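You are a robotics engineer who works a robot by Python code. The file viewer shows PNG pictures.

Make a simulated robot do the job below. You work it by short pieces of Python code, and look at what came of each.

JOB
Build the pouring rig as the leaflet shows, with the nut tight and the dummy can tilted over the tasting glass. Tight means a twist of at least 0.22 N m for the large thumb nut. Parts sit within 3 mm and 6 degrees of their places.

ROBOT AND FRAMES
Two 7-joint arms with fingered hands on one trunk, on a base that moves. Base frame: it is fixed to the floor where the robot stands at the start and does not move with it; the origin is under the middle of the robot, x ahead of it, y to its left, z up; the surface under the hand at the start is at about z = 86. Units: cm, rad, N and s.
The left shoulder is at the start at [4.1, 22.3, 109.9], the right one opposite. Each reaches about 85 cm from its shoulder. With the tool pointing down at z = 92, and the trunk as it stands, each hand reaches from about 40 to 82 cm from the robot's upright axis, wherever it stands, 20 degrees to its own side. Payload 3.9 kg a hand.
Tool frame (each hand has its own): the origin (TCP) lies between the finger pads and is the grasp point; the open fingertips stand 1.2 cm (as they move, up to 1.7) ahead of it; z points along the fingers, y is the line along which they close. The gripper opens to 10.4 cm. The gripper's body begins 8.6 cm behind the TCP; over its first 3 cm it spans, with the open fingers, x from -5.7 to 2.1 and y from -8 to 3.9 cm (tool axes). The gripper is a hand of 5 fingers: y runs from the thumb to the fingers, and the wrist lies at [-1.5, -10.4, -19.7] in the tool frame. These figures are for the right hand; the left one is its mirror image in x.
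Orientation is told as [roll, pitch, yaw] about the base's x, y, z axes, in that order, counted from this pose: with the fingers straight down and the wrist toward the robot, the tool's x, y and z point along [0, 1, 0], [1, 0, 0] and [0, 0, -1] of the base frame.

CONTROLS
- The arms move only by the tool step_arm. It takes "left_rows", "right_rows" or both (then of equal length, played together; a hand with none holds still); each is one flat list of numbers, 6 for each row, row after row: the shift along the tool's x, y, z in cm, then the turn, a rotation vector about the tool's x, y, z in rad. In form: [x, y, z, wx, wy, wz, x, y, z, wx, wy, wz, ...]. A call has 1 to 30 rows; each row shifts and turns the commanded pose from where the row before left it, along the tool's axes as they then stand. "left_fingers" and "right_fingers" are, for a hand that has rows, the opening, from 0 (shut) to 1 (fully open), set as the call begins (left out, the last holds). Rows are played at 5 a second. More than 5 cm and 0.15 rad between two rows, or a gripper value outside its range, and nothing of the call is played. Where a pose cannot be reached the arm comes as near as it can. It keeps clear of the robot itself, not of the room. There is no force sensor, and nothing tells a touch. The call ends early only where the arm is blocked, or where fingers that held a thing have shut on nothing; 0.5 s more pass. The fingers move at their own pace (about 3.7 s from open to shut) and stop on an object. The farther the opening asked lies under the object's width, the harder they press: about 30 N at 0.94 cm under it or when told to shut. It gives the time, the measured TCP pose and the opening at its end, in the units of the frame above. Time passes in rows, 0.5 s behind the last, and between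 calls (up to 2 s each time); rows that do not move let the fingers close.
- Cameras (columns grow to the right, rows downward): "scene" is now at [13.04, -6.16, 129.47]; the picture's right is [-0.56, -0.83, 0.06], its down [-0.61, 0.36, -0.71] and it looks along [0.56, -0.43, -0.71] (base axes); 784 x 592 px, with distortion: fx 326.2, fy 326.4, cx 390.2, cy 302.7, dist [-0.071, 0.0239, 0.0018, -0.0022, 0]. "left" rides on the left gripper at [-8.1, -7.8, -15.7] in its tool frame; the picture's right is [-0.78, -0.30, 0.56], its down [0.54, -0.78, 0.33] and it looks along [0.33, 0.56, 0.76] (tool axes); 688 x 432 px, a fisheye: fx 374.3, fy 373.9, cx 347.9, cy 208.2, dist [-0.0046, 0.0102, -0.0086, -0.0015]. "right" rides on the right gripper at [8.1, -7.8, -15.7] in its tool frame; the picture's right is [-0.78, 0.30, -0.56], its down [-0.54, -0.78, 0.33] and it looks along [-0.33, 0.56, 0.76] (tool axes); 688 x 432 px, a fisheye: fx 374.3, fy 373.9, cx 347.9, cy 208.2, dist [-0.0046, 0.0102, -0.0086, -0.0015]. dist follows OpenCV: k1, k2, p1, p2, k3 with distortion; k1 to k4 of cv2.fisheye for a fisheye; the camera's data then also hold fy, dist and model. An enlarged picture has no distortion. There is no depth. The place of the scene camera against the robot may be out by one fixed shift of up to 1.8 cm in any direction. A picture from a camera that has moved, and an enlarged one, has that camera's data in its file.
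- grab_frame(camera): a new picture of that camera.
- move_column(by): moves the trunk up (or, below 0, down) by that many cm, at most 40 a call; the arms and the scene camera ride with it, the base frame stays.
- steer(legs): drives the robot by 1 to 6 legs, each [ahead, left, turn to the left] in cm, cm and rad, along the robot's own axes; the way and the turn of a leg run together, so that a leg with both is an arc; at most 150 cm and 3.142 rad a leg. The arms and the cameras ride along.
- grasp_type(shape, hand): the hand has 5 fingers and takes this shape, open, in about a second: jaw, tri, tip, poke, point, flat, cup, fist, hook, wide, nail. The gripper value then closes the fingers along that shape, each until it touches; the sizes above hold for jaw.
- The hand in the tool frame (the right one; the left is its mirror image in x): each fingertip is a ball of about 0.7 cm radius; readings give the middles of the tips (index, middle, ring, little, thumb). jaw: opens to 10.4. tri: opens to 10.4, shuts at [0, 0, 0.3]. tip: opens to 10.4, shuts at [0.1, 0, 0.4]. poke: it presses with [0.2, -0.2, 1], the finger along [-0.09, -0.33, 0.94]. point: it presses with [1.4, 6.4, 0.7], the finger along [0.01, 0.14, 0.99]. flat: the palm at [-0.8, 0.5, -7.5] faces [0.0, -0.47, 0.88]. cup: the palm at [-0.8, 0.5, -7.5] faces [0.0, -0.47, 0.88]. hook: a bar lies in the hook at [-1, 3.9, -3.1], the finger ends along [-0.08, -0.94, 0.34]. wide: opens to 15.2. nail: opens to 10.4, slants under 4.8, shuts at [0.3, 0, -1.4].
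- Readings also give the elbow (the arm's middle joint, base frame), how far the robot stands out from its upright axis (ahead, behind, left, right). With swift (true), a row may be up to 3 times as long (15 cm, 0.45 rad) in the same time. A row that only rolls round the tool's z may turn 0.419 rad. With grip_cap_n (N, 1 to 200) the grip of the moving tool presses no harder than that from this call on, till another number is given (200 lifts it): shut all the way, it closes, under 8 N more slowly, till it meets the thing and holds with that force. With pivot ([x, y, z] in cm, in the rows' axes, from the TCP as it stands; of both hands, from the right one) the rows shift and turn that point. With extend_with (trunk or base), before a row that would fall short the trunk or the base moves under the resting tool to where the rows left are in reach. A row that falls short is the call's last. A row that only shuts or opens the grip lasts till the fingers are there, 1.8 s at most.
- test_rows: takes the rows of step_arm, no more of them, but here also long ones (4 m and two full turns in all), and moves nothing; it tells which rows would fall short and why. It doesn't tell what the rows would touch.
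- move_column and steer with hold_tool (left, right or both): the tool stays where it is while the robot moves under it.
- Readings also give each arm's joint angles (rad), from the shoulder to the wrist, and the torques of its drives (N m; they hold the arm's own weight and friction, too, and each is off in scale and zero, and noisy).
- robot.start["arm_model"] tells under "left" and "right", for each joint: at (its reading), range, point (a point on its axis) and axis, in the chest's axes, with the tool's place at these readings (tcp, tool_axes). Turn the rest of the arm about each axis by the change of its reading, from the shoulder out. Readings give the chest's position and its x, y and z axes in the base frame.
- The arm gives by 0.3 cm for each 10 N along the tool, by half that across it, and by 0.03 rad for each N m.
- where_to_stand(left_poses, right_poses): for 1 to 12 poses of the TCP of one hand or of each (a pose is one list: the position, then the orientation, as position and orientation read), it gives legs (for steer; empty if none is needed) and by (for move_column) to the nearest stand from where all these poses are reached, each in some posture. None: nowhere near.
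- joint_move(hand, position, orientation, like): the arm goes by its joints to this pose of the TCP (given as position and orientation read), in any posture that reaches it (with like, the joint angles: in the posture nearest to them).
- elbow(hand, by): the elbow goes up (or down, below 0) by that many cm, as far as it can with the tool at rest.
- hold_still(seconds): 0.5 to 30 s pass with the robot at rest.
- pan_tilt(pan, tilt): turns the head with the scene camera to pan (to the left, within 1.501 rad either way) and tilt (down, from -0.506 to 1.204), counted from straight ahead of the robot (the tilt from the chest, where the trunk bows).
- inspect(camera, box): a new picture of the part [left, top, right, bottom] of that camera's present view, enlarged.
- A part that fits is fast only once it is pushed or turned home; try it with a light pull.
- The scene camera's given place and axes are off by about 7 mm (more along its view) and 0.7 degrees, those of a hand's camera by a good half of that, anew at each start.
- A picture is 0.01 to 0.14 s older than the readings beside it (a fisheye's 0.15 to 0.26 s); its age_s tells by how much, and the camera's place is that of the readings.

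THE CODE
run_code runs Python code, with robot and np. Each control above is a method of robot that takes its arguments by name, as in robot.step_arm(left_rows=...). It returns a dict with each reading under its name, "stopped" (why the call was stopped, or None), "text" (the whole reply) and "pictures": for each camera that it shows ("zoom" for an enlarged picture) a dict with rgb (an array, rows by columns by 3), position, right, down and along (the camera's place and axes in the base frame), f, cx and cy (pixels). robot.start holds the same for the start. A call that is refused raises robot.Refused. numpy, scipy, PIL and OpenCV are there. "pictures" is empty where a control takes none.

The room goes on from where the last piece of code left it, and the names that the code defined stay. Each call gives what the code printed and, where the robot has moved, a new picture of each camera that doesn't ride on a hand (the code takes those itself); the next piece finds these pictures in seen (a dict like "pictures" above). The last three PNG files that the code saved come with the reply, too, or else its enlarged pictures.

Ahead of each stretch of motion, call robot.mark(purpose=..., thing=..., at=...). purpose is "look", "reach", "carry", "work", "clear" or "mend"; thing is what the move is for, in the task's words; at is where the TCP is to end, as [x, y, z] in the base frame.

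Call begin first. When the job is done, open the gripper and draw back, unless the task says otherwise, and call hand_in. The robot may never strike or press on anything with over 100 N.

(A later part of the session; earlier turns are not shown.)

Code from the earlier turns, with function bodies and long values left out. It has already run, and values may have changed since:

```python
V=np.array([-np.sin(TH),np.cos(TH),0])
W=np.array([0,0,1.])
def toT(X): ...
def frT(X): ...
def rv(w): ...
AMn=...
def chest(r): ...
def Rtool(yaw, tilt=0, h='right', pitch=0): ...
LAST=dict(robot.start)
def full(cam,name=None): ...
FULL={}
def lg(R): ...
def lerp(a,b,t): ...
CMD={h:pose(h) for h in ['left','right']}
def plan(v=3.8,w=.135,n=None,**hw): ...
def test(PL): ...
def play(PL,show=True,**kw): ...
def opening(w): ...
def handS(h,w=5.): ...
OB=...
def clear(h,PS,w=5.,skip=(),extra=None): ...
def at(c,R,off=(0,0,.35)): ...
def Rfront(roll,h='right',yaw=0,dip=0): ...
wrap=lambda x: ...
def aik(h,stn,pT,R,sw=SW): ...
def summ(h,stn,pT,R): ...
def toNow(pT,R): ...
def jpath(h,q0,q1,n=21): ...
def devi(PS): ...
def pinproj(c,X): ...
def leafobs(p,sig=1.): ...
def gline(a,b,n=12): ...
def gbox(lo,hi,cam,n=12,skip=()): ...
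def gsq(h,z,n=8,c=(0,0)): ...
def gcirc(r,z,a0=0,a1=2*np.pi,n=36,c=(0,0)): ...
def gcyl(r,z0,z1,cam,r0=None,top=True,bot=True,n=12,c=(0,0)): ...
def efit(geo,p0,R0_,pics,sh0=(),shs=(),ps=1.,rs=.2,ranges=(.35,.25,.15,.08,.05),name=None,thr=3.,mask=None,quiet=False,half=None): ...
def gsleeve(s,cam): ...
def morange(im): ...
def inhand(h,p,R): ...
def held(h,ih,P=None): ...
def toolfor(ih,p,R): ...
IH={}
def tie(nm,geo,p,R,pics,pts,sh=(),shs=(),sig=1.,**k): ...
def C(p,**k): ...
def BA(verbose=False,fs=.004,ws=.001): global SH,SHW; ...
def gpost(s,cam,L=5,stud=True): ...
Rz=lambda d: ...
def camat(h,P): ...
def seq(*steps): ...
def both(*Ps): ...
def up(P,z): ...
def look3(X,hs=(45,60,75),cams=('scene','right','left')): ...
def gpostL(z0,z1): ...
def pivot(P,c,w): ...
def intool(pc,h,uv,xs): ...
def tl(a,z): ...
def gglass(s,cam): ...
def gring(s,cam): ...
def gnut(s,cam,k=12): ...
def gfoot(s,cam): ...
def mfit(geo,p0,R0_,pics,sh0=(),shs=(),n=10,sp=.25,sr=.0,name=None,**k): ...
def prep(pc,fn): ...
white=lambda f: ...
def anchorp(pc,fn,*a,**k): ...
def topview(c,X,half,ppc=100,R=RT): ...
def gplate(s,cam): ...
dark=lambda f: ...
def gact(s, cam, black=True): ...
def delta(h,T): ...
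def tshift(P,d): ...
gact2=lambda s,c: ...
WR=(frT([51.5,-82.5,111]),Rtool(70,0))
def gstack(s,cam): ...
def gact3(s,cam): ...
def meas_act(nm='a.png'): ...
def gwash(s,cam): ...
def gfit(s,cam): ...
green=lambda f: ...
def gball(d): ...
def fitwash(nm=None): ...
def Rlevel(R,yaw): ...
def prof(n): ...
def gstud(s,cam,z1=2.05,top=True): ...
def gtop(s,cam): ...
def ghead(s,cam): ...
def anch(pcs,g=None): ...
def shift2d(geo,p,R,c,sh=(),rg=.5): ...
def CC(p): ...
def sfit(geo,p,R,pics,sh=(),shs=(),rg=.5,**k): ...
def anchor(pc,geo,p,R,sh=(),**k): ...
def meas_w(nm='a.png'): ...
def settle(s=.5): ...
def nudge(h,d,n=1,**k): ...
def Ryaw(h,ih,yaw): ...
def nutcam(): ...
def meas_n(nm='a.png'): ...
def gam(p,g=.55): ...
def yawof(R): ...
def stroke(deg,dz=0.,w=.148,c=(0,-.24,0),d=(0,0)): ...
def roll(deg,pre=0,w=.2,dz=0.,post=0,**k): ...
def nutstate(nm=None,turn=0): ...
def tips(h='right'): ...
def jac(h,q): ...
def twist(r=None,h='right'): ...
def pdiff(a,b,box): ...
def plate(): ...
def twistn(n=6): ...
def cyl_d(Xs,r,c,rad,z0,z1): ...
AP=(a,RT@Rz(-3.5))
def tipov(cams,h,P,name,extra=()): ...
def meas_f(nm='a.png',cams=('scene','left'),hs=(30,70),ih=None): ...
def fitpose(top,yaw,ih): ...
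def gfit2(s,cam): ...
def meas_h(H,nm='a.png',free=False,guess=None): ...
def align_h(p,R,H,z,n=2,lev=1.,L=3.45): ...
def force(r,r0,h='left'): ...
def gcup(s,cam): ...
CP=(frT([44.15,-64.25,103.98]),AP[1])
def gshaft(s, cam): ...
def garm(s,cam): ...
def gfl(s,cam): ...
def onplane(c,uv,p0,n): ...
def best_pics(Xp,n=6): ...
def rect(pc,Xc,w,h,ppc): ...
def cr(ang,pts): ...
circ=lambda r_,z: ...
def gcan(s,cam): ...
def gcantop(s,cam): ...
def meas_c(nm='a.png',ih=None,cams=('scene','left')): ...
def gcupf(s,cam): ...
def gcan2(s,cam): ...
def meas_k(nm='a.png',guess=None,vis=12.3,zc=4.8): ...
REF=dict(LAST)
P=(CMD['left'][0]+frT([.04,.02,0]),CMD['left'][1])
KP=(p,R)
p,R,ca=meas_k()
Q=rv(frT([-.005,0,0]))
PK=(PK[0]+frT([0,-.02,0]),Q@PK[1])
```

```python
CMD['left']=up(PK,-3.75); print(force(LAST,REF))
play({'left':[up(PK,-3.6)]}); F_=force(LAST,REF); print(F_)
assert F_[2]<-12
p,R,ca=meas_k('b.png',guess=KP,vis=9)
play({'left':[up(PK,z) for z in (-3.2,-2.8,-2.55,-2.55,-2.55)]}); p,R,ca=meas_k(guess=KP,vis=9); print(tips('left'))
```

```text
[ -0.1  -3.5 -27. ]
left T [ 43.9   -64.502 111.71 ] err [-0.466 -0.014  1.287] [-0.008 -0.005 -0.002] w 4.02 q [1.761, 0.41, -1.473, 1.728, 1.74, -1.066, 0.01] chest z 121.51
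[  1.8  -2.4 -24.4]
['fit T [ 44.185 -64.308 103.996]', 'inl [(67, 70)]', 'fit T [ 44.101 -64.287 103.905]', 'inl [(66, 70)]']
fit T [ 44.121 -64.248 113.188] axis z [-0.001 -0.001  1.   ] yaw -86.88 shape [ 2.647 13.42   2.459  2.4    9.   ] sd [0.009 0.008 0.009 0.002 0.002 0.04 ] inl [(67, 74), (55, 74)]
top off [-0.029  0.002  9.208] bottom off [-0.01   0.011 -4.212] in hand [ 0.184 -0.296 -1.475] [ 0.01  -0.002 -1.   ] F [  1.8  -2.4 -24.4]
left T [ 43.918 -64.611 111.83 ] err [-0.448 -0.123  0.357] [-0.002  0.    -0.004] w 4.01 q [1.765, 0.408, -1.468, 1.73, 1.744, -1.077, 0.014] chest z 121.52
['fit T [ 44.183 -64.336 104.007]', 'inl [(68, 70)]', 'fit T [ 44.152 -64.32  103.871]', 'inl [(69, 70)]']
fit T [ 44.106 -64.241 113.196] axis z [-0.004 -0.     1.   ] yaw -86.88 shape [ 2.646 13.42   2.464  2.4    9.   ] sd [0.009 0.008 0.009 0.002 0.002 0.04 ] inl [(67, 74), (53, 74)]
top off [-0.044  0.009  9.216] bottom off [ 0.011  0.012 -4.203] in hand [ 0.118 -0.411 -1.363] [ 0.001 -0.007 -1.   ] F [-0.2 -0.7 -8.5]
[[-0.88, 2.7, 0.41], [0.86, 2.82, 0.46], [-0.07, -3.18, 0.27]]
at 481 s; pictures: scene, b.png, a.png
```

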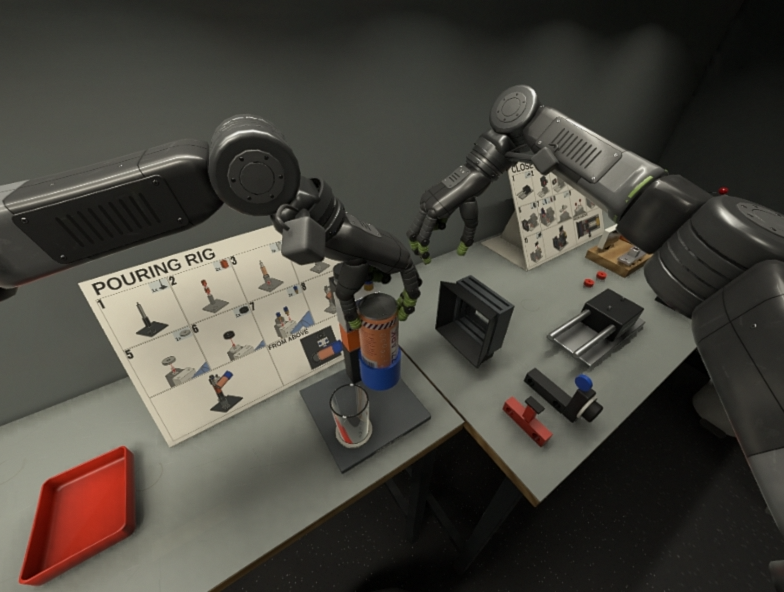

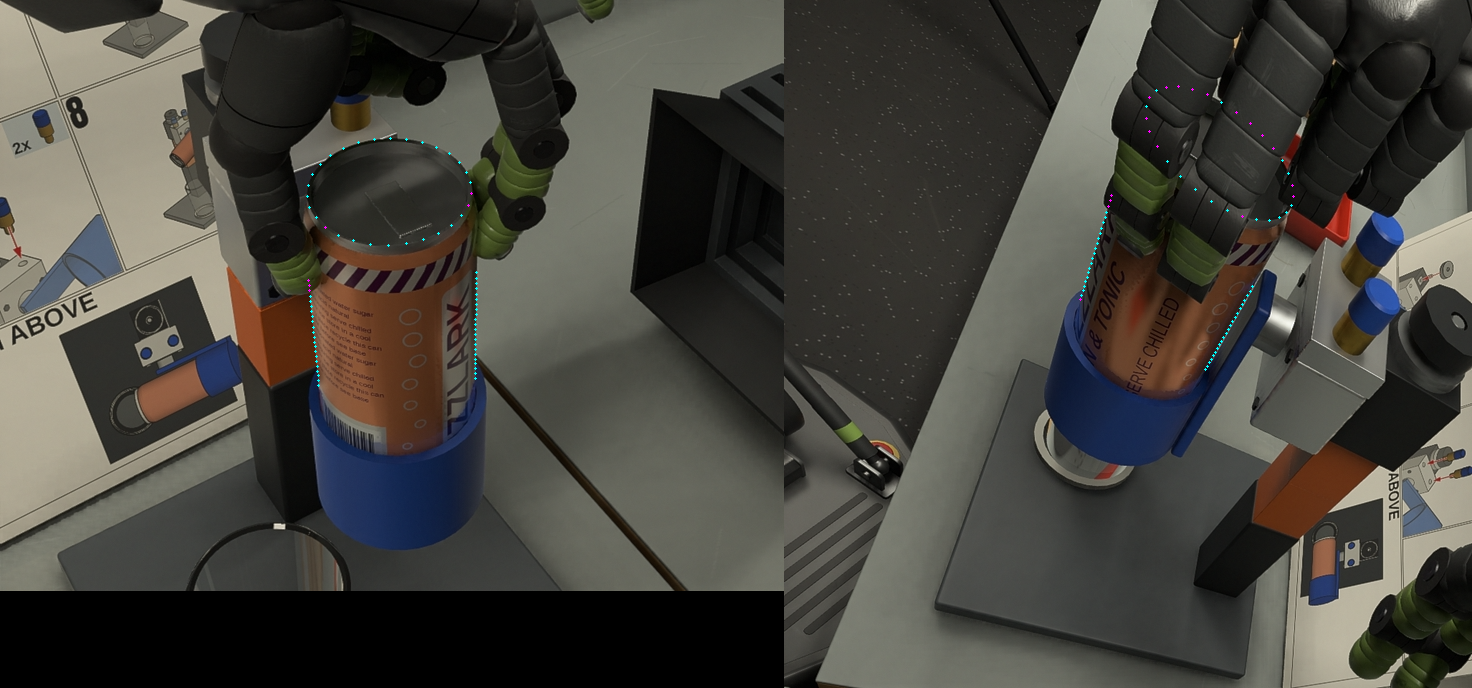

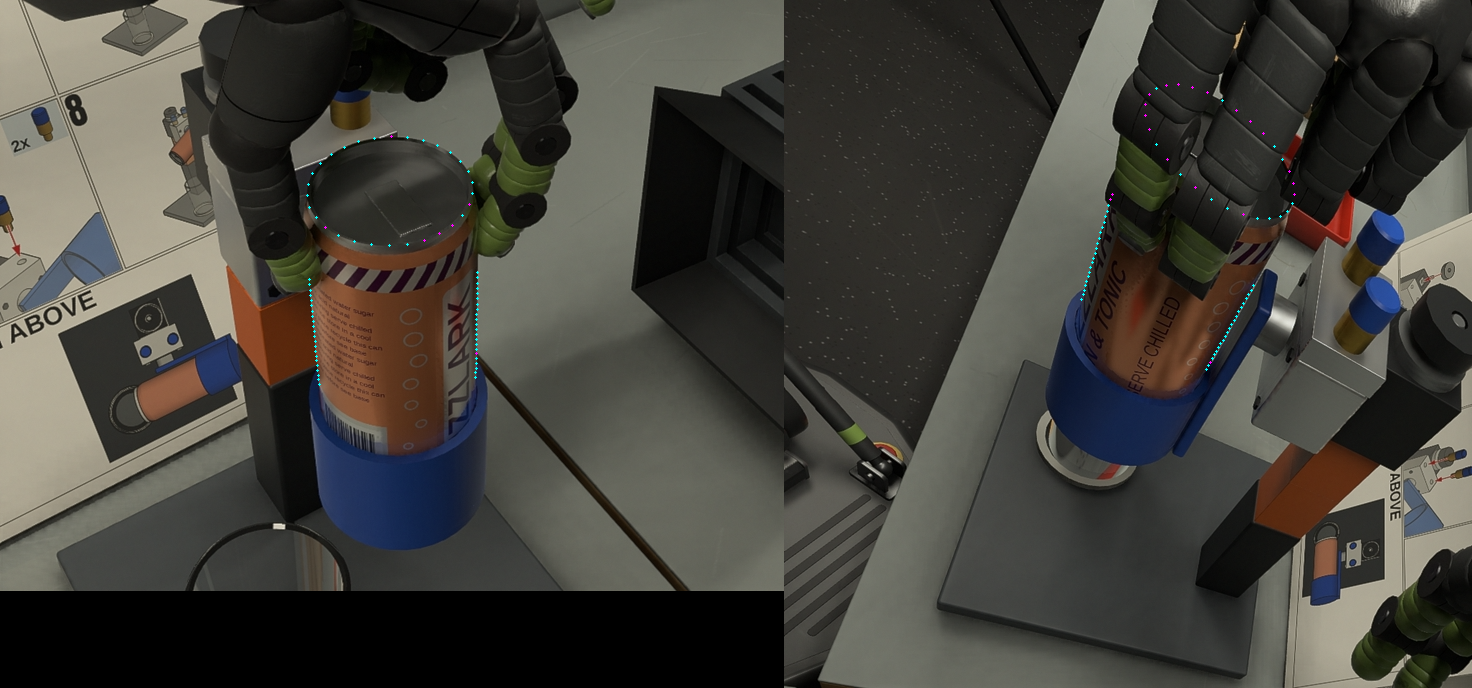

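```python
for z in (-2.33,-2.2,-2.1,-2.0,-1.92):
    play({'left':[up(PK,z)]*2},show=False); p,R,ca=meas_k(guess=KP,vis=9); F_=force(LAST,REF); print('z',z)
    if F_[2]>1.2 or p[2]-CP[0][2]>9.29: break
```

```text
['fit T [ 44.183 -64.336 104.01 ]', 'inl [(68, 70)]', 'fit T [ 44.154 -64.344 103.847]', 'inl [(67, 70)]']
fit T [ 44.121 -64.241 113.192] axis z [-0.002 -0.     1.   ] yaw -86.88 shape [ 2.646 13.42   2.464  2.4    9.   ] sd [0.009 0.008 0.01  0.002 0.002 0.04 ] inl [(67, 74), (51, 74)]
top off [-0.029  0.009  9.212] bottom off [ 0.001  0.012 -4.208] in hand [ 0.128 -0.402 -1.317] [ 0.003 -0.009 -1.   ] F [-0.4  0.2 -2.9]
z -2.33
['fit T [ 44.183 -64.328 104.011]', 'inl [(68, 70)]', 'fit T [ 44.145 -64.323 103.87 ]', 'inl [(68, 70)]']
fit T [ 44.125 -64.242 113.187] axis z [-0.002 -0.     1.   ] yaw -86.89 shape [ 2.647 13.42   2.462  2.4    9.   ] sd [0.009 0.008 0.009 0.002 0.002 0.04 ] inl [(68, 74), (51, 74)]
top off [-0.025  0.008  9.207] bottom off [ 0.004  0.013 -4.213] in hand [ 0.057 -0.357 -1.242] [ 0.003 -0.012 -1.   ] F [-1.   0.9 -1.4]
z -2.2
['fit T [ 44.186 -64.315 104.018]', 'inl [(67, 70)]', 'fit T [ 44.232 -64.374 103.831]', 'inl [(66, 70)]']
fit T [ 44.148 -64.244 113.175] axis z [-0.  0.  1.] yaw -86.88 shape [ 2.647 13.42   2.463  2.4    9.   ] sd [0.009 0.008 0.009 0.002 0.002 0.04 ] inl [(68, 74), (56, 74)]
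top off [-0.002  0.006  9.195] bottom off [ 0.003  0.004 -4.225] in hand [ 0.088 -0.341 -1.211] [ 0.005 -0.013 -1.   ] F [-1.3  1.   0.8]
z -2.1
['fit T [ 44.191 -64.303 104.009]', 'inl [(66, 70)]', 'fit T [ 44.24  -64.364 103.835]', 'inl [(66, 70)]']
fit T [ 44.141 -64.247 113.18 ] axis z [-0.001 -0.     1.   ] yaw -86.88 shape [ 2.648 13.42   2.467  2.4    9.   ] sd [0.009 0.009 0.009 0.002 0.002 0.04 ] inl [(68, 74), (58, 74)]
top off [-0.009  0.003  9.2  ] bottom off [ 0.006  0.008 -4.22 ] in hand [ 0.091 -0.318 -1.186] [ 0.004 -0.012 -1.   ] F [-1.1  1.1  3.4]
z -2.0
at 483 s; pictures: scene, a.png
```

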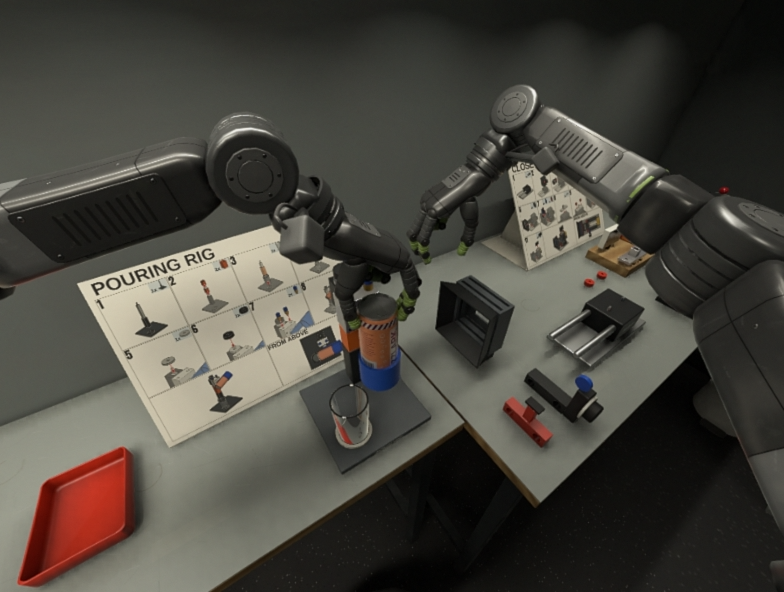

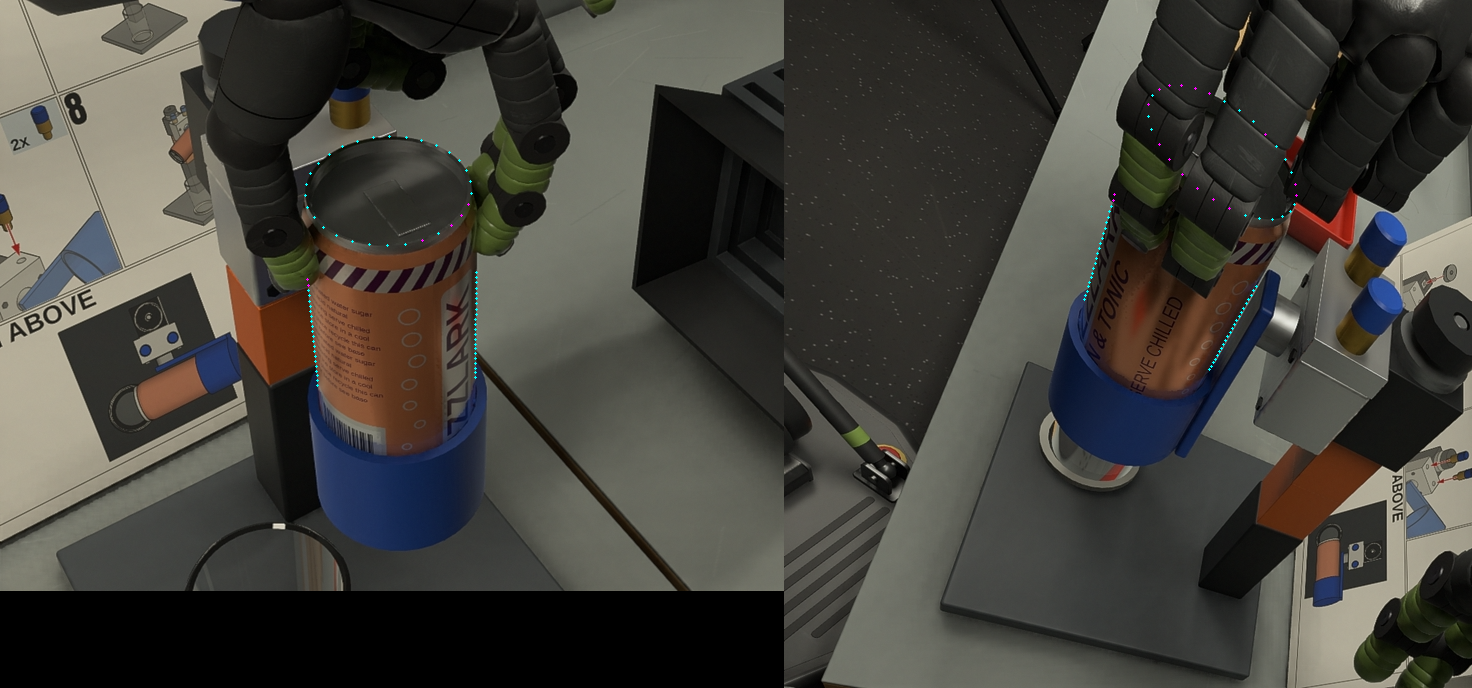

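```python
robot.mark(purpose='clear',thing='dummy can',at=frT([42,-42,120]).tolist())
play({'left':[up(PK,-2.3)]})
play({'left':[up(PK,-2.3)]*5},left_fingers=opening(7.0)); p,R,ca=meas_k(guess=KP,vis=9)
print(toT(chest(LAST)[0]),[toT(chest(LAST)[0]+chest(LAST)[1]@AMn[h_]['pt'][1]) for h_ in ('left','right')])
```

```text
left T [ 43.98  -64.533 111.96 ] err [-0.386 -0.045  0.237] [-0.    -0.002 -0.003] w 3.91 q [1.765, 0.41, -1.464, 1.737, 1.742, -1.079, 0.019] chest z 121.46
left T [ 43.822 -64.481 111.78 ] err [-0.544  0.007  0.057] [ 0.002 -0.001 -0.003] w 7.26 q [1.763, 0.41, -1.466, 1.733, 1.742, -1.082, 0.016] chest z 121.45
['fit T [ 44.197 -64.288 104.008]', 'inl [(66, 70)]', 'fit T [ 44.23  -64.309 103.833]', 'inl [(70, 70)]']
fit T [ 44.149 -64.253 113.178] axis z [ 0.    -0.001  1.   ] yaw -86.88 shape [ 2.65  13.42   2.463  2.4    9.   ] sd [0.01  0.009 0.01  0.002 0.002 0.04 ] inl [(71, 74), (52, 74)]
top off [-0.001 -0.003  9.198] bottom off [-0.002  0.009 -4.222] in hand [ 0.283 -0.304 -1.393] [ 0.005 -0.011 -1.   ] F [-0.2 -0.4 -0.7]
[  6.272 -41.066 121.45 ] [array([ 19.377, -22.307, 121.406]), array([  0.516, -62.734, 121.464])]
at 485 s; pictures: scene, a.png
```

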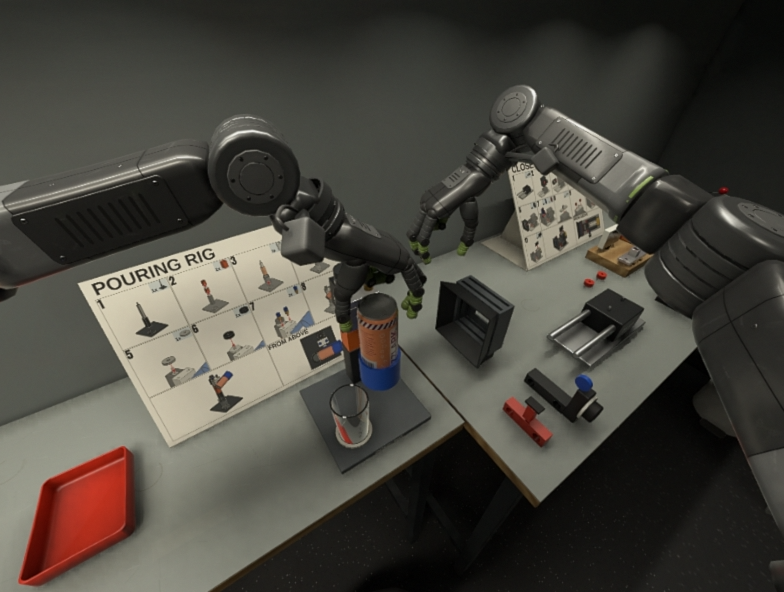

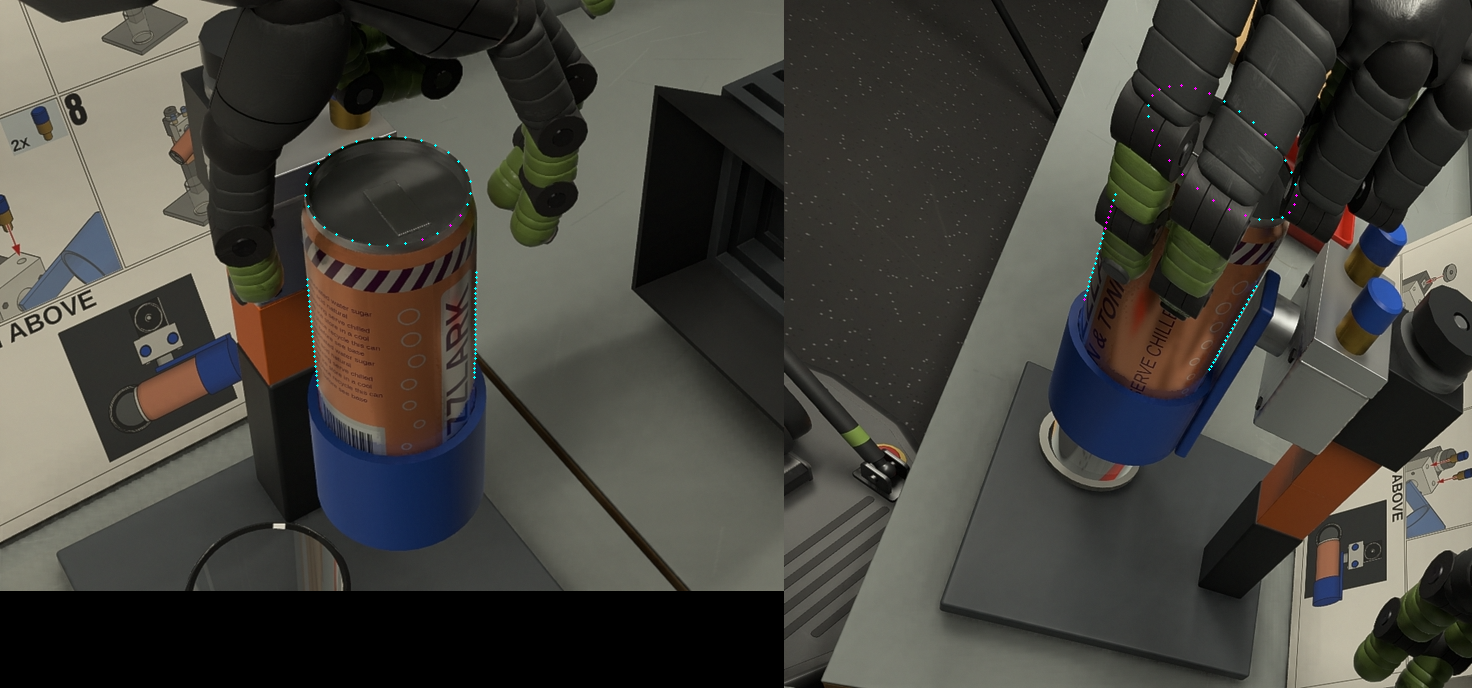

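```python
SHF=CP[0]+W*4.3; AX=-AP[1][:,0]
def gp(ang,yaw,dip,r_=6.9,back=0.,off=(0,.05,.45)):
    Rr=Rz(-3.5)@Rfront(0,'right',yaw,dip); P_=at(SHF-W*r_,Rr,np.array(off)+[0,0,back]); return pivot(P_,SHF,AX*np.radians(ang))
def crad_clear(h,P_,ang,w):
    S_=handS(h,w); Xs=(P_[0]+S_[:,:3]@P_[1].T-SHF)@(rv(AX*np.radians(ang))@AP[1]); tipm=S_[:,2]>-1.3
    f=lambda m:min(cyl_d(Xs[m],S_[m,3],[0,0],3.05,-9.1,-4.3),cyl_d(Xs[m],S_[m,3],[0,0],2.65,-4.3,4.9))
    return round(f(tipm),2),round(f(~tipm),2)
for yaw in (0,15,30):
    for dip in (0,20,35,50):
        print(yaw,dip,crad_clear('right',gp(0,yaw,dip),0,6.5))
        for ang in (0,50,107):
            P_=gp(ang,yaw,dip); print('    ',ang,summ('right',chest(LAST),toT(P_[0]),P_[1]))
print(summ('right',chest(LAST),toT(WR[0]),WR[1]))
o_=aik('right',chest(LAST),toT(WR[0]),WR[1]); print(min(o_,key=lambda x:np.abs(x[2]-LAST['right_joint angles']).sum()))
```

```text
0 0 (np.float64(0.15), np.float64(-0.01))
     0 {'N-': (10, 40), 'N+': (10, 50)}
     50 {'N-': (10, 90), 'N+': (10, 90)}
     107 {'N-': (10, 120), 'N+': (10, 120)}
0 20 (np.float64(0.15), np.float64(0.54))
     0 {'N-': (10, 140), 'N+': (10, 140)}
     50 {'N-': (10, 60), 'N+': (10, 60)}
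     107 {'N-': (10, 110), 'N+': (10, 110)}
0 35 (np.float64(0.15), np.float64(0.69))
     0 {'N-': (10, 160), 'N+': (10, 160)}
     50 {'N-': (10, 40), 'N+': (10, 40)}
     107 {'N-': (10, 90), 'N+': (10, 90)}
0 50 (np.float64(0.15), np.float64(0.53))
     0 {'N-': (110, 160), 'N+': (110, 160)}
     50 {'N-': (10, 30), 'N+': (10, 30)}
     107 {'N-': (10, 70), 'N+': (10, 70)}
15 0 (np.float64(0.15), np.float64(-0.01))
     0 {'N-': (10, 40), 'N+': (10, 80)}
     50 {'N-': (10, 110), 'N+': (10, 110)}
     107 {'N-': (10, 120), 'N+': (10, 120)}
15 20 (np.float64(0.15), np.float64(0.54))
     0 {'N-': (10, 130), 'N+': (10, 70)}
     50 {'N-': (10, 80), 'N+': (10, 80)}
     107 {'N-': (10, 110), 'N+': (10, 110)}
15 35 (np.float64(0.15), np.float64(0.69))
     0 {'N-': (10, 140), 'N+': (10, 140)}
     50 {'N-': (10, 50), 'N+': (10, 50)}
     107 {'N-': (10, 90), 'N+': (10, 90)}
15 50 (np.float64(0.15), np.float64(0.53))
     0 {'N+': (100, 150), 'N-': (130, 150)}
     50 {'N-': (10, 30), 'N+': (10, 30)}
     107 {'N-': (10, 70), 'N+': (10, 70)}
30 0 (np.float64(0.15), np.float64(-0.01))
     0 {'N-': (10, 120), 'N+': (10, 120)}
     50 {'N-': (10, 120), 'N+': (30, 120)}
     107 {}
30 20 (np.float64(0.15), np.float64(0.54))
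     0 {'N-': (10, 120), 'N+': (50, 60)}
     50 {}
     107 {}
30 35 (np.float64(0.15), np.float64(0.69))
     0 {}
     50 {'N-': (10, 80), 'N+': (10, 70)}
     107 {'N-': (10, 80), 'N+': (10, 80)}
30 50 (np.float64(0.15), np.float64(0.53))
     0 {'N-': (10, 140), 'N+': (80, 140)}
     50 {'N-': (10, 140), 'N+': (10, 150)}
     107 {'N-': (10, 70), 'N+': (10, 70)}
{'N-': (40, 120), 'N+': (40, 130)}
(np.float64(0.42656635275612653), np.float64(80.0), array([ 1.669,  0.555, -1.387,  0.932,  2.107, -1.581, -1.209]), array([ 19.985, -89.02 , 124.199]))
at 485 s; pictures: none, as the robot has not moved
```

```python
GY,GD=0,20
for ang in (0,25,50,75,107):
    P_=gp(ang,GY,GD); o_=[x for x in aik('right',chest(LAST),toT(P_[0]),P_[1]) if x[2][5]<0 and x[2][1]<np.pi/2]; b_=max(o_,key=lambda x:x[0]); print(ang,toT(P_[0]).round(1),'wrist',toT(P_[0]+P_[1]@[-1.5,-10.4,-19.7]).round(1),round(b_[0],2),b_[1],b_[2],b_[3].round(0))
OB['canin']=(np.array([44.15,-64.25,108.6]),np.eye(3),np.array([2.5,2.5,4.6]))
P=CMD['left']; WL=(frT([42,-38,116]),Rtool(-98))
A_=plan(v=3,left=[up(P,4.3)+(2.,),WL])
pre=gp(0,GY,GD,back=5.); far=gp(0,GY,GD,back=8.5)
mid=lerp(CMD['right'],far,.55); mid=(frT([39,-78,109]),mid[1])
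B_=plan(v=3,w=.13,right=[mid+(6,),(far[0]+frT([0,-2,0]),far[1],2.5),pre])
PL=both(A_,B_); print(len(A_['left']),len(B_['right']))
clear('left',PL['left'],7.2); clear('right',PL['right'],8.)
print([toT(x[0]).round(1).tolist() for x in PL['left'][:4]])
r=test(PL)
ALL=PL['right']+[gp(0,GY,GD,back=b) for b in (3,1,0)]+[gp(a_,GY,GD) for a_ in np.linspace(7,108,14)]
clear('right',ALL,6.5,skip=('cup','canin')); r=test({'right':ALL,'left':PL['left']+[WL]*17})
```

```text
0 [ 43.7 -64.2 101.5] wrist [ 25.4 -52.6 106.9] 0.25 10.0 [ 0.144  0.085 -0.915  2.262 -1.011 -1.573  2.202] [  5. -66.  89.]
25 [ 43.6 -67.  102.1] wrist [ 25.3 -54.2 102.6] 0.32 10.0 [ 0.067  0.159 -0.871  2.198 -1.275 -1.337  2.045] [  2. -67.  89.]
50 [ 43.4 -69.4 103.9] wrist [ 25.1 -57.4  99.4] 0.36 10.0 [-0.016  0.21  -0.752  2.154 -1.538 -1.05   1.939] [ -1. -68.  89.]
75 [ 43.3 -70.7 106.5] wrist [ 24.8 -61.7  97.8] 0.38 10.0 [-0.091  0.22  -0.576  2.136 -1.858 -0.725  1.926] [ -4. -68.  89.]
107 [ 43.3 -70.7 110.2] wrist [ 24.5 -67.5  98.7] 0.36 20.0 [-0.07   0.323 -0.442  2.157 -2.305 -0.454  2.037] [ -4. -71.  90.]
12 25
left clear {'head': (2.67, 0, [-0.0, -4.3, 0.2]), 'fl': (3.8, 0, [4.1, -0.2, -4.3]), 'fr': (2.93, 0, [4.3, 2.2, -3.9]), 'canin': (0.69, 0, [-0.0, -4.3, 0.2])}
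right clear {'cup': (1.44, 24, [0.9, 4.7, 0.4]), 'canin': (2.21, 24, [0.9, 4.7, 0.4])}
[[44.4, -64.5, 113.0], [44.3, -64.0, 115.5], [44.1, -61.3, 116.0], [43.8, -58.4, 116.0]]
25 right hand would fall short: row 17, 18, 19, 20, 21, 22, 23 (row 17: joint 4 at its end (1 is at the shoulder); short by 1.3 cm and 0.122 rad; another posture of the arm reaches the last pose; with extend_with the robot looks for a place from which the rows are in reach)
left fingertips at the last pose, as now bent (base frame): [[28.4, -50.8, 115.6], [30.0, -51.6, 115.6], [33.4, -47.5, 121.6], [34.5, -47.8, 122.2], [32.5, -43.2, 115.7]]
right fingertips at the last pose, as now bent (base frame): [[21.4, -74.7, 103.8], [20.9, -74.6, 102.1], [16.2, -69.0, 102.6], [15.3, -68.5, 101.8], [23.0, -68.4, 103.0]]
right clear {'glass': (3.37, 30, [0.0, -4.0, 0.2]), 'head': (3.38, 29, [0.9, 4.0, 0.4])}
42 right hand would fall short: row 9, 10, 11, 12, 13, 14, 15, 16 (row 9: joint 4 at its end (1 is at the shoulder); short by 2.9 cm and 0.262 rad; another posture of the arm reaches the last pose; with extend_with the robot looks for a place from which the rows are in reach)
left fingertips at the last pose, as now bent (base frame): [[28.3, -50.8, 115.6], [30.0, -51.5, 115.6], [33.4, -47.4, 121.6], [34.4, -47.8, 122.2], [32.5, -43.2, 115.7]]
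right fingertips at the last pose, as now bent (base frame): [[25.5, -77.7, 113.1], [24.4, -79.0, 113.6], [18.4, -77.9, 109.7], [17.1, -78.4, 109.8], [24.2, -80.2, 107.1]]
at 485 s; pictures: scene
```

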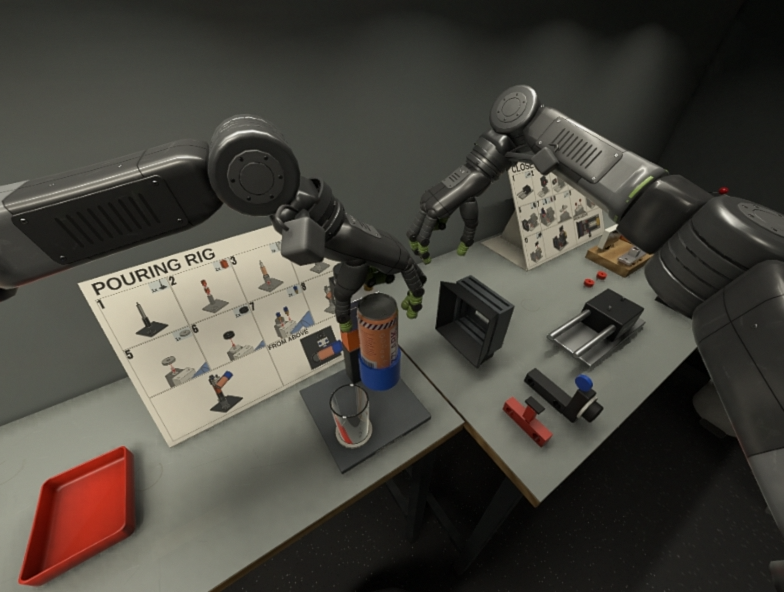

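```python
def gpl(ang,yaw,dip,over=False,r_=6.9,back=0.,off=(0,.05,.45),lag=0):
    Rr=Rz(-3.5)@Rfront(lag,'left',yaw,dip)
    if over: Rr=Rr@rv([0,0,np.pi])
    P_=at(SHF-W*r_,Rr,np.array(off)+[0,0,back]); return pivot(P_,SHF,AX*np.radians(ang))
Rn=CMD['left'][1]
o_=aik('left',chest(LAST),toT(CMD['left'][0]),Rn); print(min(o_,key=lambda x:np.abs(x[2]-LAST['left_joint angles']).sum()))
for over,yaw,dip in [(0,0,20),(0,-20,20),(0,-35,20),(0,-20,35),(0,-35,35),(1,0,-10),(1,20,-10),(1,-15,-10),(1,0,-20)]:
    P0=gpl(0,yaw,dip,over); print('over',over,yaw,dip,crad_clear('left',P0,0,6.5),'turn %.0f'%np.degrees(np.linalg.norm(lg(P0[1]@Rn.T))))
    for ang in (0,50,107):
        P_=gpl(ang,yaw,dip,over); o_=[x for x in aik('left',chest(LAST),toT(P_[0]),P_[1]) if x[2][1]<np.pi/2 and 40<=x[1]<=120]
        b_=max(o_,key=lambda x:x[0]) if o_ else None
        print('    ',ang,'wrist',toT(P_[0]+P_[1]@[1.5,-10.4,-19.7]).round(0),summ('left',chest(LAST),toT(P_[0]),P_[1]),b_ and (b_[1],b_[2].round(1)))
```

```text
(np.float64(0.7945561461159514), np.float64(90.0), array([ 1.761,  0.408, -1.471,  1.719,  1.746, -1.078,  0.005]), array([ 51.621, -25.008, 126.894]))
over 0 0 20 (np.float64(0.15), np.float64(0.54)) turn 174
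     0 wrist [ 24. -73. 107.] {} None
     50 wrist [ 24. -71. 115.] {} (np.float64(110.0), array([ 1.7, -0.4, -1.9,  1.5,  1.2, -1.9, -1.6]))
     107 wrist [ 25. -61. 119.] {'N-': (30, 140), 'N+': (90, 140)} (np.float64(100.0), array([ 1.7, -0.1, -1.7,  1.9,  0.6, -1.7, -0.9]))
over 0 -20 20 (np.float64(0.15), np.float64(0.54)) turn 170
     0 wrist [ 22. -66. 107.] {} None
     50 wrist [ 22. -66. 110.] {} (np.float64(110.0), array([ 1.6, -0.3, -2. ,  1.7,  0.8, -2. , -1.7]))
     107 wrist [ 22. -63. 112.] {'N-': (20, 110), 'N+': (20, 110)} (np.float64(40.0), array([ 0.8, -0.2, -1.3,  1.8, -0.6, -1.8, -1.9]))
over 0 -35 20 (np.float64(0.15), np.float64(0.54)) turn 158
     0 wrist [ 22. -60. 107.] {'N-': (10, 10), 'N+': (10, 10)} None
     50 wrist [ 22. -62. 105.] {'N+': (10, 40), 'N-': (30, 40)} (np.float64(40.0), array([ 0.7, -0.1, -1.4,  1.8, -0.8, -1.9, -2.8]))
     107 wrist [ 22. -65. 106.] {'N-': (10, 60), 'N+': (10, 60)} (np.float64(50.0), array([ 0.8, -0.2, -1.5,  1.7, -0.8, -1.8, -1.7]))
over 0 -20 35 (np.float64(0.15), np.float64(0.69)) turn 169
     0 wrist [ 24. -67. 112.] {} None
     50 wrist [ 24. -63. 113.] {'N-': (100, 130), 'N+': (100, 130)} (np.float64(110.0), array([ 1.7, -0.2, -1.9,  1.8,  0.9, -1.8, -1.8]))
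     107 wrist [ 25. -59. 111.] {'N-': (10, 130), 'N+': (10, 130)} (np.float64(40.0), array([ 0.7, -0.1, -1.3,  2. , -0.6, -1.6, -2. ]))
over 0 -35 35 (np.float64(0.15), np.float64(0.69)) turn 156
     0 wrist [ 24. -62. 112.] {'N-': (130, 130), 'N+': (130, 130)} (np.float64(119.99999999999999), array([ 1.8, -0.3, -2. ,  1.9,  1.1, -2. , -2.5]))
     50 wrist [ 24. -59. 109.] {'N+': (10, 130), 'N-': (110, 130)} (np.float64(119.99999999999999), array([ 1.8, -0.2, -2.1,  1.9,  0.7, -1.8, -1.8]))
     107 wrist [ 24. -60. 106.] {'N-': (10, 120), 'N+': (10, 80)} (np.float64(50.0), array([ 0.8, -0. , -1.5,  1.9, -0.8, -1.6, -1.9]))
over 1 0 -10 (np.float64(0.15), np.float64(0.28)) turn 100
     0 wrist [ 25. -53.  99.] {'N-': (10, 100), 'N+': (10, 100)} (np.float64(40.0), array([ 0.5,  0.2, -1.4,  2. , -1.1, -1.3, -0.3]))
     50 wrist [ 24. -63.  95.] {'N-': (10, 70), 'N+': (10, 70)} (np.float64(50.0), array([ 0.7, -0.1, -1.6,  1.5, -1.5, -1.6,  0.7]))
     107 wrist [ 23. -75. 101.] {} None
over 1 20 -10 (np.float64(0.15), np.float64(0.28)) turn 102
     0 wrist [ 22. -60.  99.] {'N-': (10, 60), 'N+': (10, 50)} (np.float64(40.0), array([ 0.6, -0. , -1.5,  1.7, -1.1, -1.7, -0.3]))
     50 wrist [ 21. -68. 100.] {'N-': (20, 50), 'N+': (20, 50)} (np.float64(40.0), array([ 0.7, -0.3, -1.5,  1.4, -1.3, -1.8,  0.5]))
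     107 wrist [ 21. -72. 108.] {} None
over 1 -15 -10 (np.float64(0.15), np.float64(0.28)) turn 100
     0 wrist [ 28. -48.  99.] {'N-': (10, 120), 'N+': (10, 120)} (np.float64(40.0), array([ 0.5,  0.4, -1.3,  2.1, -1. , -0.9, -0.3]))
     50 wrist [ 28. -60.  91.] {'N-': (10, 90), 'N+': (10, 90)} (np.float64(50.0), array([ 0.7,  0. , -1.6,  1.5, -1.7, -1.4,  0.9]))
     107 wrist [ 27. -76.  96.] {} None
over 1 0 -20 (np.float64(0.15), np.float64(0.54)) turn 110
     0 wrist [ 25. -53.  96.] {'N-': (10, 90), 'N+': (10, 50)} (np.float64(40.0), array([ 0.5,  0.2, -1.4,  1.9, -1.3, -1.2, -0.3]))
     50 wrist [ 25. -66.  92.] {'N-': (10, 70), 'N+': (10, 70)} (np.float64(50.0), array([ 0.7, -0.2, -1.6,  1.3, -1.6, -1.7,  0.7]))
     107 wrist [ 24. -78. 102.] {} None
at 485 s; pictures: none, as the robot has not moved
```

```python
sc=full('scene')
for uv in [(537,497),(548,440),(600,412),(468,423)]: print(toT(onplane(C(FULL['scene']),np.array(uv,float),np.array([0,0,85.95]),W)).round(1))
shR=chest(LAST)[0]+chest(LAST)[1]@AMn['right']['pt'][1]; print('dmin',AMn['right']['d4'][-1])
wd=lambda PS:np.round([np.linalg.norm(p_+R_@[-1.5,-10.4,-19.7]-shR) for p_,R_ in PS],1)
GY,GD=-5,15
print(crad_clear('right',gp(0,GY,GD),0,6.5))
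pre=gp(0,GY,GD,back=4.5); far=gp(0,GY,GD,back=6.5)
for fr,mz in ((.5,106),(.6,106)):
    mid=(frT([40,-78,mz]),lerp(CMD['right'],far,fr)[1])
    B_=plan(v=3,w=.13,right=[mid+(6,),(far[0]+frT([0,-1,-1]),far[1],1.2),pre])
    PL=both(A_,B_); print(wd(PL['right'])); clear('right',PL['right'],8.); r=test(PL)
ALL=PL['right']+[gp(0,GY,GD,back=b) for b in (3,1,0)]+[gp(a_,GY,GD) for a_ in np.linspace(7,108,14)]
clear('right',ALL,6.5,skip=('cup','canin')); r=test({'right':ALL,'left':PL['left']+[WL]*17})
```

```text
[ 19.6 -76.7  86. ]
[ 24.4 -85.8  86. ]
[ 22.  -98.5  86. ]
[ 34.8 -76.6  86. ]
dmin 23.405691526764937
(np.float64(0.15), np.float64(0.42))
[57.3 55.5 53.5 51.4 49.2 46.9 44.5 42.2 39.8 37.4 35.  32.6 30.4 28.3 26.4 24.8 23.6 22.8 22.6 22.9 23.7 24.8 26.3 28.1 28.9]
right clear {'matte': (3.42, 6, [0.0, -4.7, 0.2]), 'cup': (1.3, 24, [0.9, 4.7, 0.4]), 'canin': (2.11, 24, [0.9, 4.7, 0.4])}
25 right hand would fall short: row 18, 19, 20 (row 18: joint 4 at its end (1 is at the shoulder); short by 0.6 cm and 0.07 rad; another posture of the arm reaches the last pose; with extend_with the robot looks for a place from which the rows are in reach)
left fingertips at the last pose, as now bent (base frame): [[28.4, -50.8, 115.6], [30.0, -51.6, 115.6], [33.4, -47.5, 121.6], [34.5, -47.8, 122.2], [32.5, -43.2, 115.7]]
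right fingertips at the last pose, as now bent (base frame): [[21.6, -74.4, 103.3], [21.1, -74.2, 101.6], [17.0, -68.3, 101.5], [16.2, -67.7, 100.7], [23.8, -68.2, 102.4]]
[57.3 55.8 53.9 52.  49.9 47.8 45.6 43.3 41.1 38.8 36.5 34.2 31.9 29.7 27.7 25.8 24.3 23.2 22.7 22.8 23.5 24.7 26.3 28.1 28.9]
right clear {'matte': (3.35, 14, [-4.3, 2.2, -3.9]), 'cup': (1.3, 24, [0.9, 4.7, 0.4]), 'canin': (2.11, 24, [0.9, 4.7, 0.4])}
25 right hand would fall short: row 19, 20 (row 19: joint 4 at its end (1 is at the shoulder); short by 1.3 cm and 0.122 rad; another posture of the arm reaches the last pose; with extend_with the robot looks for a place from which the rows are in reach)
left fingertips at the last pose, as now bent (base frame): [[28.4, -50.8, 115.6], [30.0, -51.6, 115.6], [33.4, -47.5, 121.6], [34.5, -47.8, 122.2], [32.5, -43.2, 115.7]]
right fingertips at the last pose, as now bent (base frame): [[21.6, -74.4, 103.3], [21.2, -74.2, 101.6], [17.0, -68.3, 101.5], [16.2, -67.7, 100.6], [23.8, -68.2, 102.5]]
right clear {'glass': (2.86, 27, [-4.1, -0.2, -4.3]), 'matte': (3.35, 14, [-4.3, 2.2, -3.9]), 'head': (3.72, 29, [0.9, 4.0, 0.4])}
42 right hand would fall short: row 10, 11 (row 10: joint 4 at its end (1 is at the shoulder); short by 2.9 cm and 0.244 rad; another posture of the arm reaches the last pose; with extend_with the robot looks for a place from which the rows are in reach)
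left fingertips at the last pose, as now bent (base frame): [[28.3, -50.8, 115.6], [30.0, -51.5, 115.6], [33.4, -47.4, 121.6], [34.4, -47.8, 122.2], [32.5, -43.2, 115.7]]
right fingertips at the last pose, as now bent (base frame): [[25.1, -77.5, 113.0], [24.2, -79.0, 113.5], [18.3, -78.6, 109.3], [17.1, -79.2, 109.4], [24.5, -80.3, 107.1]]
at 485 s; pictures: scene
```

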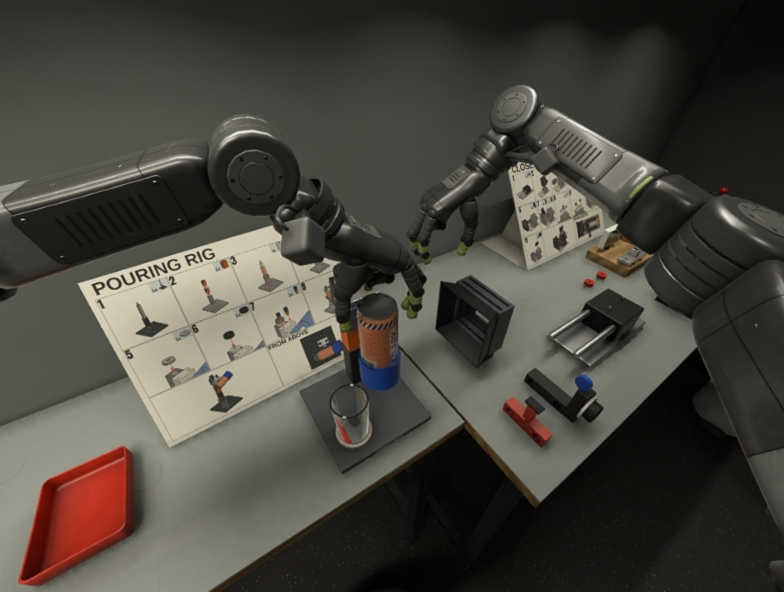

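```python
OB['table2']=(np.array([55,-110,84.]),np.eye(3),np.array([35.5,33.4,2.])); OB['parts2']=(np.array([27,-92,89.]),np.eye(3),np.array([7.,11,3.5]))
GY,GD=-5,15; pre=gp(0,GY,GD,back=4.0); far=gp(0,GY,GD,back=6.)
out_=[]
for my in (20,35,50,65):
  for md in (10,25,40):
    for mr in (20,45,70,95):
      for mp in ([38,-74,105],):
        mid=(frT(mp),Rfront(mr,'right',0,0)); mid=(mid[0],rv(W*np.radians(my))@rv(V*np.radians(md))@mid[1])
        B_=plan(v=3,w=.13,right=[mid+(6,),(far[0]+frT([0,-1,-.5]),far[1],1.2),pre]); d_=wd(B_['right']).min()
        out_.append((len(B_['right']),-d_,my,md,mr))
out_=[o for o in sorted(out_) if o[1]<-24.8]; print(out_[:12])
```

```text
[(26, np.float64(-25.6), 20, 10, 45), (26, np.float64(-25.4), 50, 25, 70), (26, np.float64(-25.2), 35, 10, 45), (26, np.float64(-25.2), 35, 25, 70), (26, np.float64(-25.1), 35, 40, 95), (26, np.float64(-25.1), 50, 10, 45), (26, np.float64(-25.0), 20, 25, 70), (27, np.float64(-26.8), 20, 10, 70), (27, np.float64(-26.6), 35, 10, 70), (27, np.float64(-26.5), 35, 25, 95), (27, np.float64(-26.4), 50, 10, 70), (27, np.float64(-26.2), 20, 25, 95)]
at 485 s; pictures: none, as the robot has not moved
```

```python
for my,md,mr in ((42,15,68),(30,12,58)):
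    mid=(frT([38.5,-74,106]),rv(W*np.radians(my))@rv(V*np.radians(md))@Rfront(mr,'right',0,0))
    B_=plan(v=3,w=.13,right=[mid+(6,),(far[0]+frT([0,-1,-.3]),far[1],1.2),pre]); PL=both(A_,B_); print(wd(PL['right'])); clear('right',PL['right'],8.2); r=test(PL)
    ALL=PL['right']+[gp(0,GY,GD,back=b) for b in (3,1,0)]+[gp(a_,GY,GD) for a_ in np.linspace(7,108,14)]
    r=test({'right':ALL,'left':PL['left']+[WL]*17})
    for P_ in PL['right'][::3]: print(toT(P_[0]).round(0),toT(P_[0]+P_[1]@[-1.5,-10.4,-19.7]).round(0),summ('right',chest(LAST),toT(P_[0]),P_[1]))
```

```text
[57.2 55.5 53.6 51.6 49.6 47.6 45.7 43.8 42.  40.3 38.6 36.8 35.2 33.5 31.9 30.4 28.9 27.7 26.8 26.2 25.9 25.9 26.2 26.9 28.3 29.3]
right clear {'matte': (3.51, 5, [0.0, -4.8, 0.2]), 'cup': (1.01, 25, [0.9, 4.8, 0.4]), 'canin': (1.88, 25, [0.9, 4.8, 0.4]), 'parts2': (2.85, 14, [-1.5, -10.4, -19.7])}
26 right hand would fall short: row 24 (row 24: the arm would meet the robot's body; short by 0.7 cm and 0.122 rad; another posture of the arm reaches the last pose; with extend_with the robot looks for a place from which the rows are in reach)
left fingertips at the last pose, as now bent (base frame): [[28.4, -50.8, 115.6], [30.0, -51.6, 115.6], [33.4, -47.5, 121.6], [34.5, -47.8, 122.2], [32.5, -43.2, 115.7]]
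right fingertips at the last pose, as now bent (base frame): [[22.0, -74.6, 103.2], [21.6, -74.4, 101.5], [17.4, -68.5, 101.4], [16.6, -67.9, 100.5], [24.2, -68.5, 102.3]]
43 right hand would fall short: row 13 (row 13: the arm would meet the robot's body; short by 1.7 cm and 0.209 rad; another posture of the arm reaches the last pose; with extend_with the robot looks for a place from which the rows are in reach)
left fingertips at the last pose, as now bent (base frame): [[28.3, -50.8, 115.6], [30.0, -51.6, 115.6], [33.4, -47.5, 121.6], [34.5, -47.8, 122.2], [32.5, -43.2, 115.7]]
right fingertips at the last pose, as now bent (base frame): [[25.2, -77.5, 113.0], [24.2, -79.0, 113.5], [18.3, -78.6, 109.3], [17.1, -79.2, 109.3], [24.5, -80.3, 107.1]]
[ 51. -82. 111.] [ 48. -93. 130.] {'N-': (40, 110), 'N+': (40, 130)}
[ 48. -80. 110.] [ 40. -95. 124.] {'N-': (10, 100), 'N+': (10, 120), 'F+': (120, 130)}
[ 45. -78. 108.] [ 32. -95. 116.] {'N-': (10, 120), 'N+': (10, 120), 'F-': (120, 140), 'F+': (120, 140)}
[ 41. -76. 107.] [ 26. -91. 108.] {'N-': (10, 110), 'N+': (10, 110), 'F-': (130, 150), 'F+': (130, 150)}
[ 39. -73. 106.] [ 20. -84. 102.] {'N-': (10, 120), 'N+': (10, 120)}
[ 38. -71. 105.] [ 17. -75.  99.] {'N-': (10, 40), 'N+': (10, 120)}
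[ 38. -69. 104.] [ 16. -66. 100.] {'N-': (10, 90), 'N+': (10, 110)}
[ 38. -66. 103.] [ 18. -57. 103.] {'N-': (10, 60), 'N+': (10, 60)}
[ 39. -64. 103.] [ 21. -51. 106.] {'N-': (10, 20), 'N+': (10, 20)}
[57.3 55.5 53.6 51.5 49.4 47.3 45.2 43.2 41.2 39.3 37.4 35.7 34.  32.4 30.9 29.5 28.3 27.2 26.4 25.9 25.6 25.8 26.2 26.9 28.3 29.3]
right clear {'matte': (3.73, 5, [0.0, -4.8, 0.2]), 'cup': (1.01, 25, [0.9, 4.8, 0.4]), 'canin': (1.88, 25, [0.9, 4.8, 0.4]), 'parts2': (4.5, 14, [-1.5, -10.4, -19.7])}
26 every row is in reach
left fingertips at the last pose, as now bent (base frame): [[28.4, -50.8, 115.6], [30.0, -51.6, 115.6], [33.4, -47.5, 121.6], [34.5, -47.8, 122.2], [32.5, -43.2, 115.7]]
right fingertips at the last pose, as now bent (base frame): [[22.0, -74.6, 103.2], [21.6, -74.4, 101.4], [17.4, -68.5, 101.4], [16.6, -67.9, 100.5], [24.2, -68.4, 102.3]]
43 right hand would fall short: row 13 (row 13: the arm would meet the robot's body; short by 2.0 cm and 0.209 rad; another posture of the arm reaches the last pose; with extend_with the robot looks for a place from which the rows are in reach)
left fingertips at the last pose, as now bent (base frame): [[28.3, -50.8, 115.6], [30.0, -51.6, 115.6], [33.4, -47.5, 121.6], [34.5, -47.8, 122.2], [32.5, -43.2, 115.7]]
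right fingertips at the last pose, as now bent (base frame): [[25.1, -77.5, 113.0], [24.2, -79.0, 113.5], [18.3, -78.6, 109.3], [17.1, -79.2, 109.3], [24.5, -80.3, 107.1]]
[ 51. -82. 111.] [ 48. -93. 130.] {'N-': (40, 110), 'N+': (40, 130)}
[ 48. -80. 110.] [ 41. -95. 125.] {'N-': (10, 100), 'N+': (10, 120), 'F+': (120, 130)}
[ 46. -79. 109.] [ 33. -94. 118.] {'N-': (10, 90), 'N+': (10, 110), 'F-': (120, 140), 'F+': (120, 140)}
[ 43. -77. 108.] [ 26. -91. 111.] {'N-': (10, 110), 'N+': (10, 110), 'F-': (120, 150), 'F+': (120, 150)}
[ 40. -75. 107.] [ 20. -84. 104.] {'N-': (10, 110), 'N+': (10, 110), 'F-': (140, 150), 'F+': (140, 150)}
[ 39. -72. 106.] [ 17. -76. 101.] {'N-': (10, 80), 'N+': (10, 120)}
[ 38. -70. 105.] [ 17. -66. 101.] {'N-': (10, 100), 'N+': (10, 110)}
[ 38. -67. 104.] [ 18. -58. 103.] {'N-': (10, 60), 'N+': (10, 60)}
[ 39. -64. 103.] [ 21. -51. 106.] {'N-': (10, 20), 'N+': (10, 20)}
at 485 s; pictures: scene
```

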